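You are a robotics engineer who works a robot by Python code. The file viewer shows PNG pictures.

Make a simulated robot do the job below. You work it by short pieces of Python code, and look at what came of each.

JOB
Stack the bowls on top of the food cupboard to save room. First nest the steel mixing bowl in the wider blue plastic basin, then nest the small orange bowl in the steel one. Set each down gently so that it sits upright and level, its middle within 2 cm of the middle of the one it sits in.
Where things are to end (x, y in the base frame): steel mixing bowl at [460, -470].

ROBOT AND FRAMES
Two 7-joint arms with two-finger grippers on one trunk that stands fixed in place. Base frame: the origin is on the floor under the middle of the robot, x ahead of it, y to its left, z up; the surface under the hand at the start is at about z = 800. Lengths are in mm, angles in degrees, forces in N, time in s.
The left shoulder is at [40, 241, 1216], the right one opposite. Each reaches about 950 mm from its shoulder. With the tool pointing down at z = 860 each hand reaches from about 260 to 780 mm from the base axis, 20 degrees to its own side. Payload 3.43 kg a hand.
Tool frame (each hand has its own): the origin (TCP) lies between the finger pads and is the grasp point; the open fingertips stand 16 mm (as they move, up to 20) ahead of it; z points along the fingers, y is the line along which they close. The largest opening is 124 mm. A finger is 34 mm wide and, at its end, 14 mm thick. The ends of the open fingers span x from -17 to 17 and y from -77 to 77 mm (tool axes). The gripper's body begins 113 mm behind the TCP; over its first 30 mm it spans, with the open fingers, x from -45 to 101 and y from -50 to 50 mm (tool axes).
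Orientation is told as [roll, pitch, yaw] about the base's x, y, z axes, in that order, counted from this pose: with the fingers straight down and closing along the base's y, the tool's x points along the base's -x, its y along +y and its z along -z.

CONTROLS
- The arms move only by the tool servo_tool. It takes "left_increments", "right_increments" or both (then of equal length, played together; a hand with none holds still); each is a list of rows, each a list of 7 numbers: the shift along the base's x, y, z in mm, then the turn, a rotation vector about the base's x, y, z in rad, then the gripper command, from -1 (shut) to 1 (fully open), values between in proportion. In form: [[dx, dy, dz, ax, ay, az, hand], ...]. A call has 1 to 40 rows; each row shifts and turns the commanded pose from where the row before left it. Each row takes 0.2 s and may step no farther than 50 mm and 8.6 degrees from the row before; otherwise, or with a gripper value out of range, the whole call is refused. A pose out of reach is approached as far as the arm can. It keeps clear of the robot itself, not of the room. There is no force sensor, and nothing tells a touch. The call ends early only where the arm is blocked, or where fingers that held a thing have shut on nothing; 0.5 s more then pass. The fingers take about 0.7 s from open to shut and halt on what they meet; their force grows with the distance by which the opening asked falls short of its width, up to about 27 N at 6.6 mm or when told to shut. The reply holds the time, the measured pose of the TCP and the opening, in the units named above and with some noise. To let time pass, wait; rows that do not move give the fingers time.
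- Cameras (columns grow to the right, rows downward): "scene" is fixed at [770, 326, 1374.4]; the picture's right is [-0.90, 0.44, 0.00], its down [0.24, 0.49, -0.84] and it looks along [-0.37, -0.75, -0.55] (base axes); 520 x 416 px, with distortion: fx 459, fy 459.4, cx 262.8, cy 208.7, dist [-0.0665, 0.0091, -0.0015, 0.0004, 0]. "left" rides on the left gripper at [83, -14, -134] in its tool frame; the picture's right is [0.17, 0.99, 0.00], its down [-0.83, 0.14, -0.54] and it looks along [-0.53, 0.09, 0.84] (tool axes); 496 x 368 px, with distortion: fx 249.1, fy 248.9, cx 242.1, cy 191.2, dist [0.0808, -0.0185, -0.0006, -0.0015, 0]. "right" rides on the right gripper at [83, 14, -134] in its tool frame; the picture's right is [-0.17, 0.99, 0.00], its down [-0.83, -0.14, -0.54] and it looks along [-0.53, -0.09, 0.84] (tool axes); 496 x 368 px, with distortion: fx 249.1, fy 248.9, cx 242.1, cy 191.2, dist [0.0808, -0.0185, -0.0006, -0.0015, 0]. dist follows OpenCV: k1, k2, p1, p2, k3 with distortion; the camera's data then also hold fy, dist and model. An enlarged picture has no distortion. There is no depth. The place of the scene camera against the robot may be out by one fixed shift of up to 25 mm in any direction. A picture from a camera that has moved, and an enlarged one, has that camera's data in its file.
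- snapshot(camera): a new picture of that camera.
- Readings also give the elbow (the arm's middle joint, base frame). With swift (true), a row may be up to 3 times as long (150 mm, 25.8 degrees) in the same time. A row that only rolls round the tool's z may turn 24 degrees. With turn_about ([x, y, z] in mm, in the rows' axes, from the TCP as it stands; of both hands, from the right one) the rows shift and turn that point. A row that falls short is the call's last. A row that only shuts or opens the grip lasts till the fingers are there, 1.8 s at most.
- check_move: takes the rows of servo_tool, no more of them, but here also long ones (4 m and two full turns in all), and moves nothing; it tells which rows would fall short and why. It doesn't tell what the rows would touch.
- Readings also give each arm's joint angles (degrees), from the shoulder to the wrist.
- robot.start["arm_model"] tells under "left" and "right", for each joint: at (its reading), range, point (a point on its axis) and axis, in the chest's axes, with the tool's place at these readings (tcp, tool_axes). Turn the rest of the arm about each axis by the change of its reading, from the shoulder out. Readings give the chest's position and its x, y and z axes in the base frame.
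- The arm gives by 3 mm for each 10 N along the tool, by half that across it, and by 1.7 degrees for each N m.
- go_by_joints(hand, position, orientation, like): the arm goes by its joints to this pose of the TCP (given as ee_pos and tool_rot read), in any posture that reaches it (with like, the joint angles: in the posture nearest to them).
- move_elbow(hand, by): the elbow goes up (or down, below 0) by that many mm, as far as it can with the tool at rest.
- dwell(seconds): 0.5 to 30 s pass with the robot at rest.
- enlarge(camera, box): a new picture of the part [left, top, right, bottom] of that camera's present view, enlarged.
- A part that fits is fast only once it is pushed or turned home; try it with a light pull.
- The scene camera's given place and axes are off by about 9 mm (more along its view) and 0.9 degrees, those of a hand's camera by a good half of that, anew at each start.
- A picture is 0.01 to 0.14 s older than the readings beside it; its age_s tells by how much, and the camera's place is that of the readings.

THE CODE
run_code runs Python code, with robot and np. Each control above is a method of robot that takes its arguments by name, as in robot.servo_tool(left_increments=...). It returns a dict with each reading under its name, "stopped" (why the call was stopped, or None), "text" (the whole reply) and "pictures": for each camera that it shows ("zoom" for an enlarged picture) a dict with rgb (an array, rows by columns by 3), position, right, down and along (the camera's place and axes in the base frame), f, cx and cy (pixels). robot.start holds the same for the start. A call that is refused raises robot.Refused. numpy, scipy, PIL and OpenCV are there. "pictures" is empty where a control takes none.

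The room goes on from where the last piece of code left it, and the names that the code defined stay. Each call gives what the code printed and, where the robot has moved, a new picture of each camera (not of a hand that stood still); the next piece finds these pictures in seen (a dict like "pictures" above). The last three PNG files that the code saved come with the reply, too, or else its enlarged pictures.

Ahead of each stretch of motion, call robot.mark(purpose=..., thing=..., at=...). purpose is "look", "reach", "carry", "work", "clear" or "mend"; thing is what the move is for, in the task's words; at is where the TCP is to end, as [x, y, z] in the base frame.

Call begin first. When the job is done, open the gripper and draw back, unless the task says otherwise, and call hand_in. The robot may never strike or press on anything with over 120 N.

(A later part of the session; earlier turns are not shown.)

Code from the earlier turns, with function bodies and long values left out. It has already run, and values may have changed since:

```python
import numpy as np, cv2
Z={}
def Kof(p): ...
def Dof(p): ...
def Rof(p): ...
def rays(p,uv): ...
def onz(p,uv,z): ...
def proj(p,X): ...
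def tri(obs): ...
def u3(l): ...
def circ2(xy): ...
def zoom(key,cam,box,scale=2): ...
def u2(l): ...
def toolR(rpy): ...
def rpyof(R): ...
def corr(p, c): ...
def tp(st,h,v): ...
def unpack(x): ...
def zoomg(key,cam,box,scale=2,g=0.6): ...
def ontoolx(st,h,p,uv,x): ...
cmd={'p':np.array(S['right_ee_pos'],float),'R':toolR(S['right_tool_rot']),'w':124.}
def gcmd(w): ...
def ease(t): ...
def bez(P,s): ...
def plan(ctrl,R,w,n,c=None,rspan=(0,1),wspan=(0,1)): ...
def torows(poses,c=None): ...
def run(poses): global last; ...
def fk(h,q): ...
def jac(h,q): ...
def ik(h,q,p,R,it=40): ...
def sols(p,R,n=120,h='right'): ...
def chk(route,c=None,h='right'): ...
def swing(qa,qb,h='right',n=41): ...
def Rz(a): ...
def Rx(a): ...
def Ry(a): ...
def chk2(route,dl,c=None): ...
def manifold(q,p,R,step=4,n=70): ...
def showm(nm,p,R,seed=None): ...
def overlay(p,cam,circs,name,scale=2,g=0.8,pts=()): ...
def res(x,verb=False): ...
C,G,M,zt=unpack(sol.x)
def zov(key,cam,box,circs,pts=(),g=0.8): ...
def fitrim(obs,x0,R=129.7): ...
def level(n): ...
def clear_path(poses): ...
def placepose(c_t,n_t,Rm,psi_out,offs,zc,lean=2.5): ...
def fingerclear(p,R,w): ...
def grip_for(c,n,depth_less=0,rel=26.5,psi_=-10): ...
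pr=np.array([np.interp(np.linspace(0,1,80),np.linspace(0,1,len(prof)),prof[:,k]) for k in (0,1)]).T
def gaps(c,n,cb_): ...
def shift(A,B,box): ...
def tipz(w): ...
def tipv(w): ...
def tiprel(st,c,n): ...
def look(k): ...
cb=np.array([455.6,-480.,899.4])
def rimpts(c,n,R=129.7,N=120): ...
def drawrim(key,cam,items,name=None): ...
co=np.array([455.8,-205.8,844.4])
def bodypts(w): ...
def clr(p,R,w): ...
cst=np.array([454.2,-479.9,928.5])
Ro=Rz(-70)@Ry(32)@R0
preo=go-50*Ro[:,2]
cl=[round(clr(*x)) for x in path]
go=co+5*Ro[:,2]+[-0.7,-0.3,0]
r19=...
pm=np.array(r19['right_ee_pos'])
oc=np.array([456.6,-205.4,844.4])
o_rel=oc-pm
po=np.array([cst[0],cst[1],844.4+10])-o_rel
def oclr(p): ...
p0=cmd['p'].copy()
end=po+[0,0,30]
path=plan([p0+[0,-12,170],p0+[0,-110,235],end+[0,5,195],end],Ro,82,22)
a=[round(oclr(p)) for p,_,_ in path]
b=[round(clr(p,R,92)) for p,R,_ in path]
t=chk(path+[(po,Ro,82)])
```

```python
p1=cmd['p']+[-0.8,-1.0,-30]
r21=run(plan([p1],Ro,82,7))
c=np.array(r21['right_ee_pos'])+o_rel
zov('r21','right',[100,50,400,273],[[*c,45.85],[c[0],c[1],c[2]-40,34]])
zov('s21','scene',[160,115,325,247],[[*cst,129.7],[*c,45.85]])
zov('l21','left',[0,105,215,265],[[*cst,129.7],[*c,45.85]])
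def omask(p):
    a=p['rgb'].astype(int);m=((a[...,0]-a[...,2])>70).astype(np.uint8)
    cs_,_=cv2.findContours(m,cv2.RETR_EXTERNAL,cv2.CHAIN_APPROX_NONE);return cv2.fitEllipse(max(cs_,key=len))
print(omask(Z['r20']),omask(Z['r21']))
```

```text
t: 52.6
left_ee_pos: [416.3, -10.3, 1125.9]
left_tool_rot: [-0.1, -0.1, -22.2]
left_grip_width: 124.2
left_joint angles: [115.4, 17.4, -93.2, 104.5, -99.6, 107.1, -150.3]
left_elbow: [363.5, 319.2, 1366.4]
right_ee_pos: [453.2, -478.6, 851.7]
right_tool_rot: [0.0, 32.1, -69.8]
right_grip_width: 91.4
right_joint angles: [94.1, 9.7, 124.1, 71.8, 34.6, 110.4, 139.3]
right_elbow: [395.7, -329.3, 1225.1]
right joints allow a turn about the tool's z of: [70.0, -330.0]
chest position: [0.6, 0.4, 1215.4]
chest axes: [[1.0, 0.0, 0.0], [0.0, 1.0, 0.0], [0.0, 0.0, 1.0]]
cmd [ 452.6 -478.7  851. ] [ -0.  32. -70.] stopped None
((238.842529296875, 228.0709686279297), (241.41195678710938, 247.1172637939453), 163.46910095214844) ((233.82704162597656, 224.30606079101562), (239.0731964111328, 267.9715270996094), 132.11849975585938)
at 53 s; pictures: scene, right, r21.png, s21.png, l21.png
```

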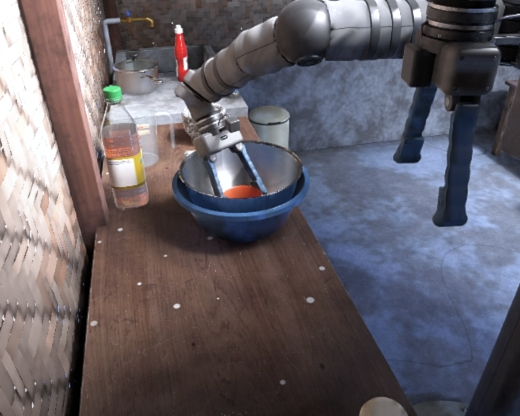

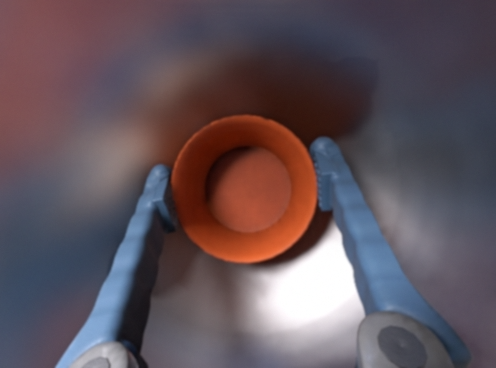

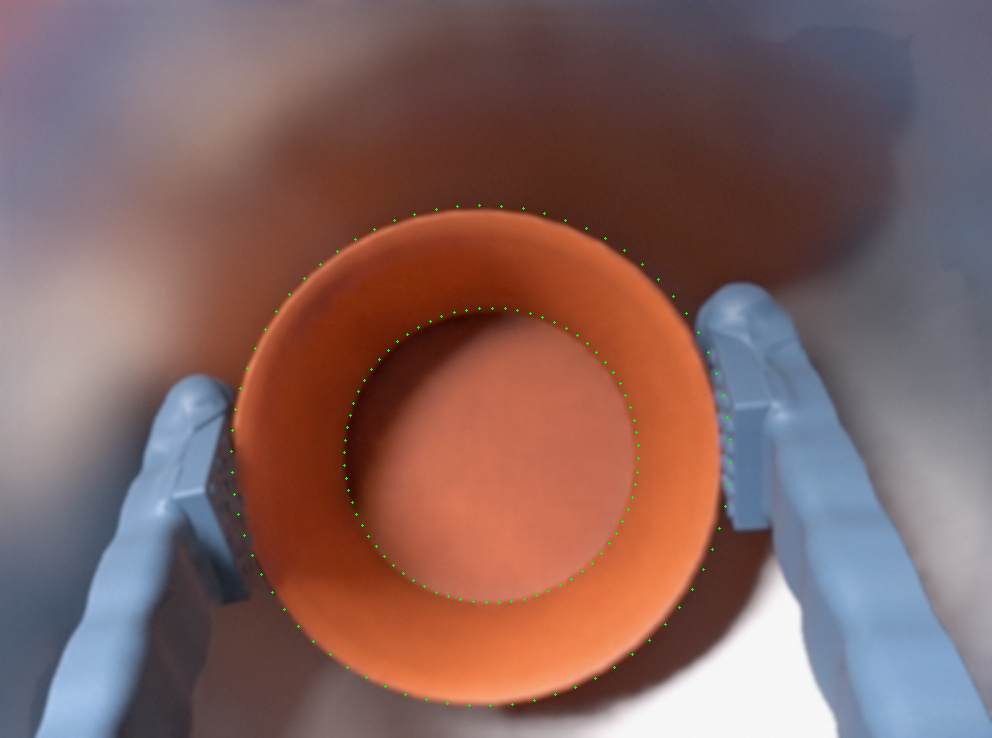

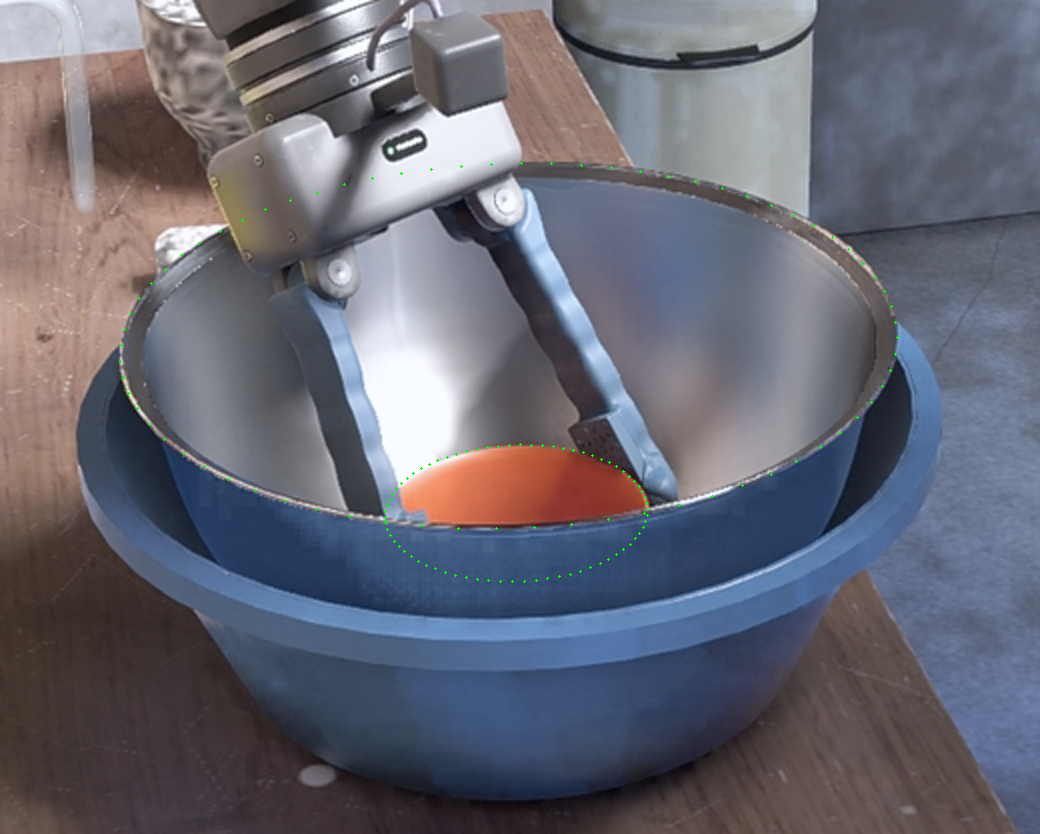

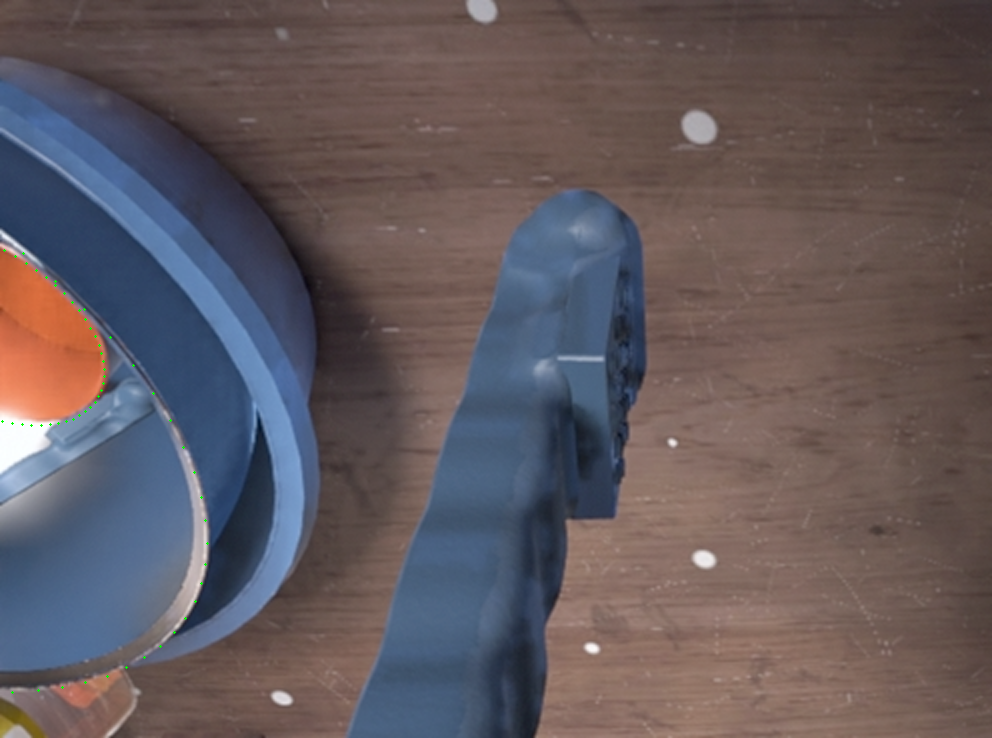

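```python
p1=cmd['p']+[0,0,-3]
r22=run(plan([p1],Ro,82,2))
robot.mark(purpose='clear',thing='small orange bowl',at=[float(v) for v in p1+[10,-30,190]])
r23=run([(p1,Ro,96),(p1,Ro,108)])
c=np.array(r23['right_ee_pos'])+o_rel
zov('r23','right',[100,50,400,273],[[*c,45.85],[c[0],c[1],c[2]-40,34]])
zov('s23','scene',[160,115,325,247],[[*cst,129.7],[*c,45.85]])
```

```text
t: 53.4
left_ee_pos: [416.2, -10.2, 1125.9]
left_tool_rot: [-0.2, 0.0, -22.3]
left_grip_width: 124.2
left_joint angles: [115.4, 17.4, -93.2, 104.5, -99.5, 107.1, -150.3]
left_elbow: [363.5, 319.2, 1366.4]
right_ee_pos: [453.5, -480.0, 848.8]
right_tool_rot: [0.0, 32.1, -69.8]
right_grip_width: 91.4
right_joint angles: [93.8, 9.8, 124.1, 71.5, 34.7, 110.4, 139.4]
right_elbow: [396.1, -327.9, 1221.7]
right joints allow a turn about the tool's z of: [70.0, -330.0]
chest position: [0.5, 0.5, 1215.4]
chest axes: [[1.0, 0.0, 0.0001], [0.0, 1.0, -0.0001], [-0.0001, 0.0001, 1.0]]
cmd [ 452.6 -478.7  848. ] [ -0.  32. -70.] stopped None
t: 54.5
left_ee_pos: [416.3, -10.3, 1125.9]
left_tool_rot: [-0.2, 0.0, -22.3]
left_grip_width: 124.2
left_joint angles: [115.4, 17.4, -93.2, 104.5, -99.6, 107.1, -150.3]
left_elbow: [363.5, 319.2, 1366.4]
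right_ee_pos: [452.4, -479.0, 848.6]
right_tool_rot: [-0.2, 32.0, -69.9]
right_grip_width: 108.4
right_joint angles: [93.7, 9.8, 124.1, 71.5, 34.8, 110.4, 139.4]
right_elbow: [395.7, -328.4, 1218.4]
right joints allow a turn about the tool's z of: [70.0, -330.0]
chest position: [0.6, 0.4, 1215.4]
chest axes: [[1.0, 0.0, 0.0], [0.0, 1.0, 0.0], [0.0, 0.0, 1.0]]
cmd [ 452.6 -478.7  848. ] [ -0.  32. -70.] stopped None
at 55 s; pictures: scene, right, r23.png, s23.png
```

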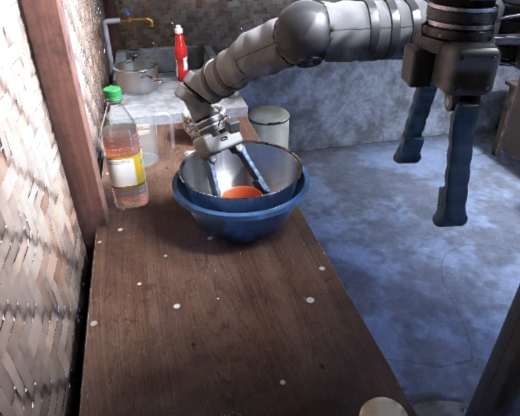

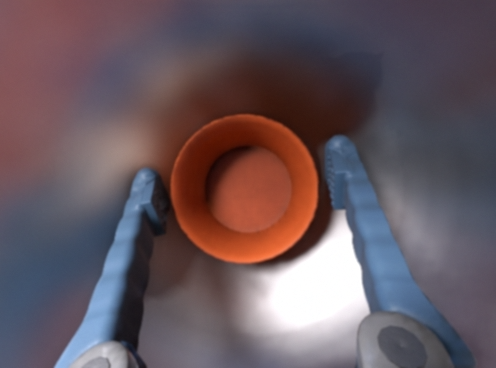

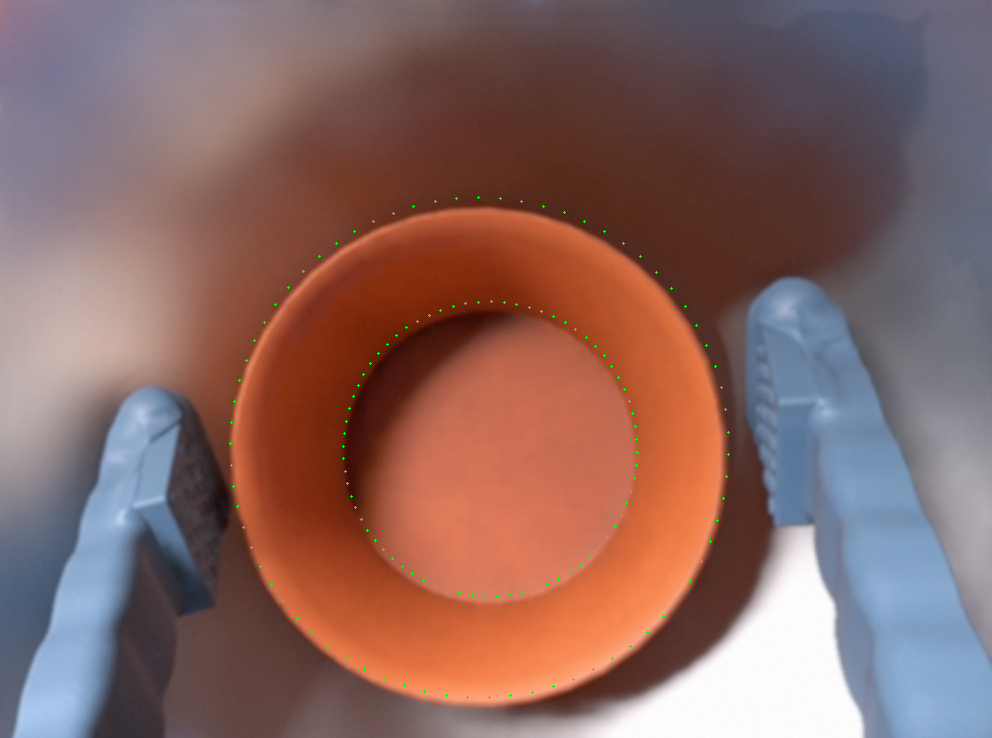

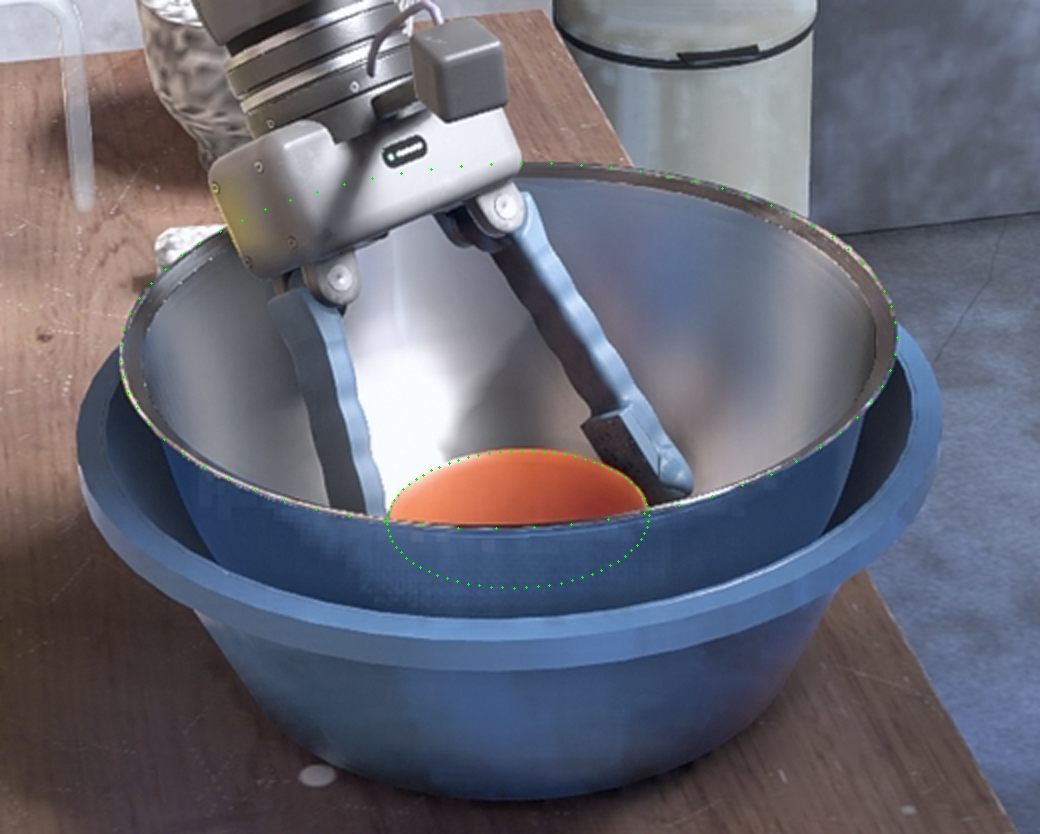

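```python
pe=cmd['p']+[12,-34,200]
path=plan([pe],Ro,124,10,wspan=(0.3,0.7))
t=chk(path);print(t,[round(clr(*x)) for x in path])
if t.startswith('every'):
    robot.mark(purpose='clear',thing='small orange bowl',at=[float(v) for v in pe])
    r24=run(path)
    zov('r24','right',[90,20,410,258],[[*cst,129.7],[*cb,146.9],[*c,45.85]])
    zov('s24','scene',[160,115,325,247],[[*cst,129.7],[*c,45.85],[*cb,146.9]])
    zov('l24','left',[0,105,215,265],[[*cst,129.7],[*c,45.85],[*cb,146.9]])
```

```text
every row is in reach [11, 20, 33, 42, 45, 54, 69, 87, 100, 105]
t: 57.0
left_ee_pos: [416.3, -10.3, 1125.9]
left_tool_rot: [-0.1, 0.1, -22.2]
left_grip_width: 124.2
left_joint angles: [115.4, 17.4, -93.2, 104.5, -99.5, 107.1, -150.3]
left_elbow: [363.5, 319.2, 1366.4]
right_ee_pos: [463.9, -512.7, 1048.4]
right_tool_rot: [-0.1, 32.0, -70.2]
right_grip_width: 123.8
right_joint angles: [114.9, 12.5, 119.2, 68.5, 7.6, 128.3, 136.3]
right_elbow: [366.3, -349.8, 1348.9]
right joints allow a turn about the tool's z of: [70.0, -330.0]
chest position: [0.6, 0.4, 1215.4]
chest axes: [[1.0, 0.0, 0.0], [0.0, 1.0, 0.0], [0.0, 0.0, 1.0]]
cmd [ 464.6 -512.7 1048. ] [ -0.  32. -70.] stopped None
at 57 s; pictures: scene, right, r24.png, s24.png, l24.png
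```

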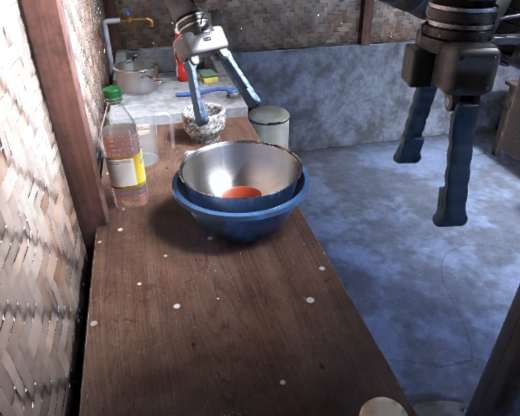

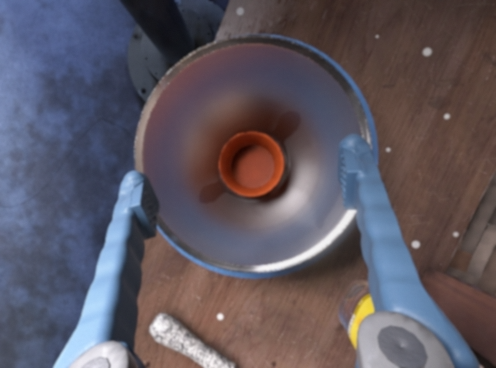

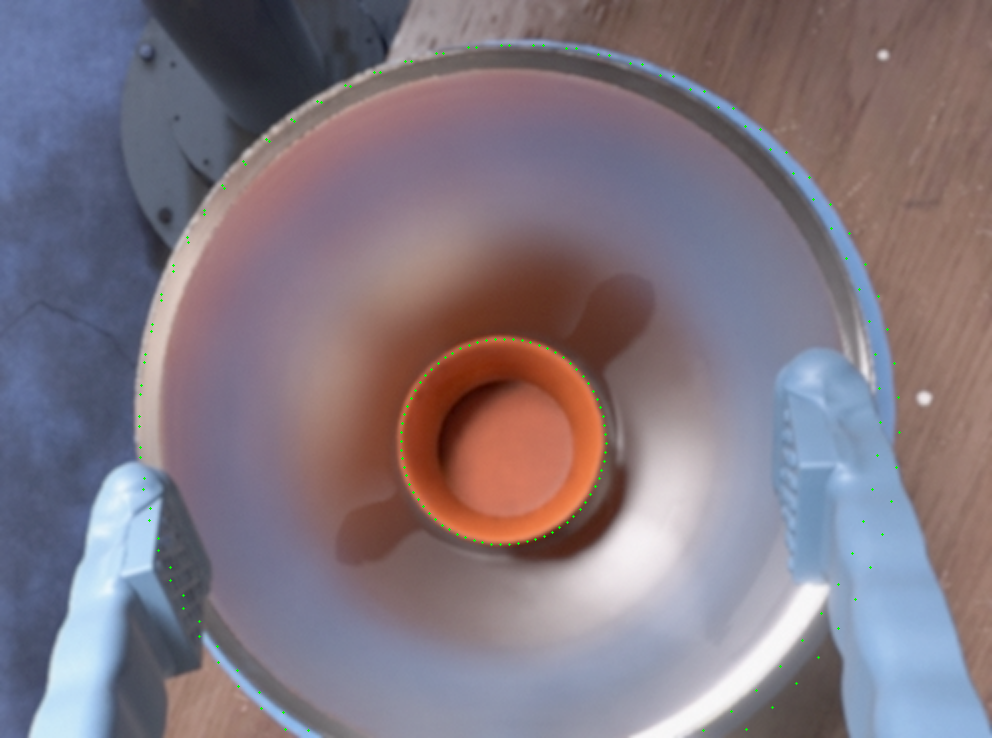

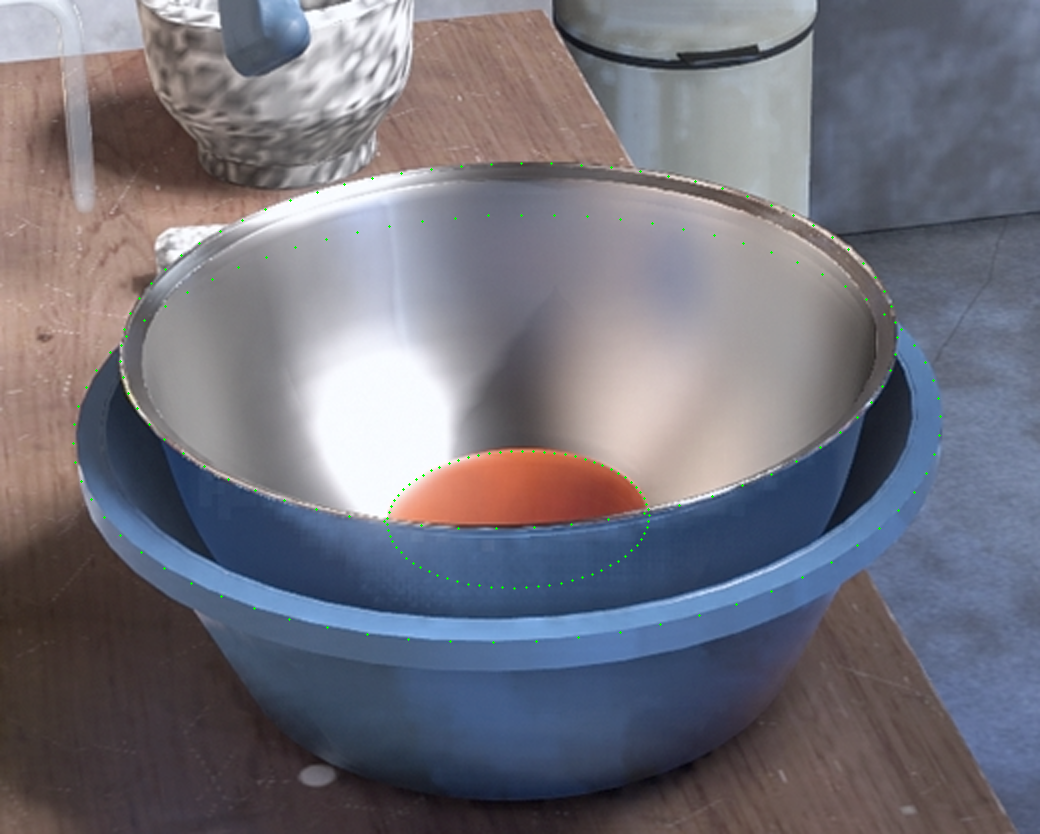

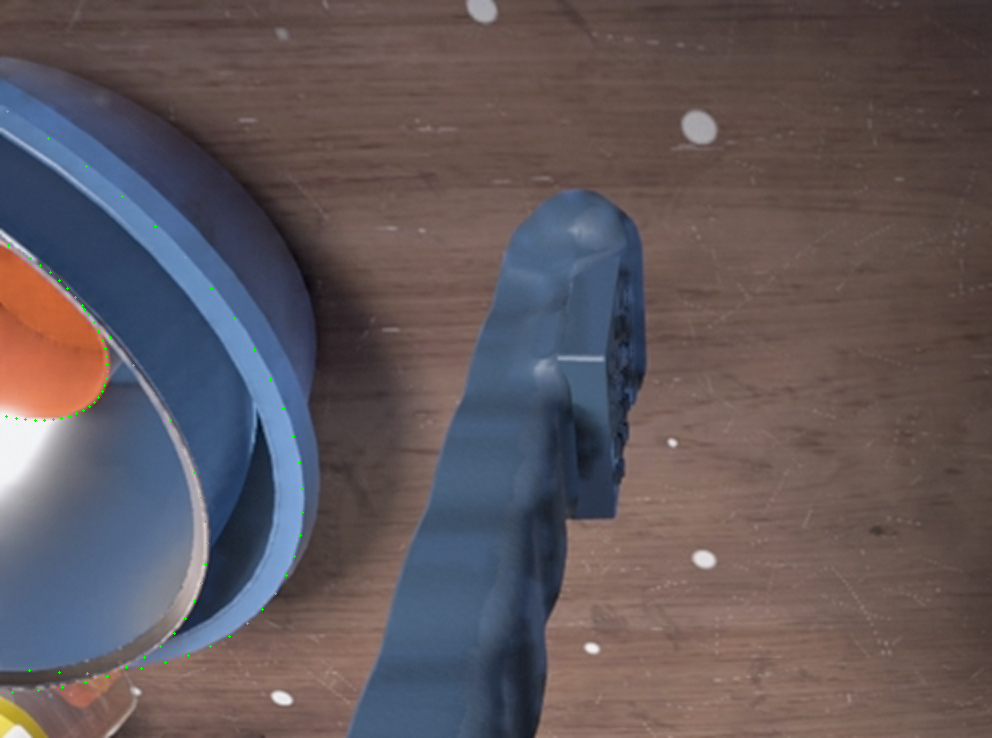

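Request:
hand_in()

```text
Handed in.
```

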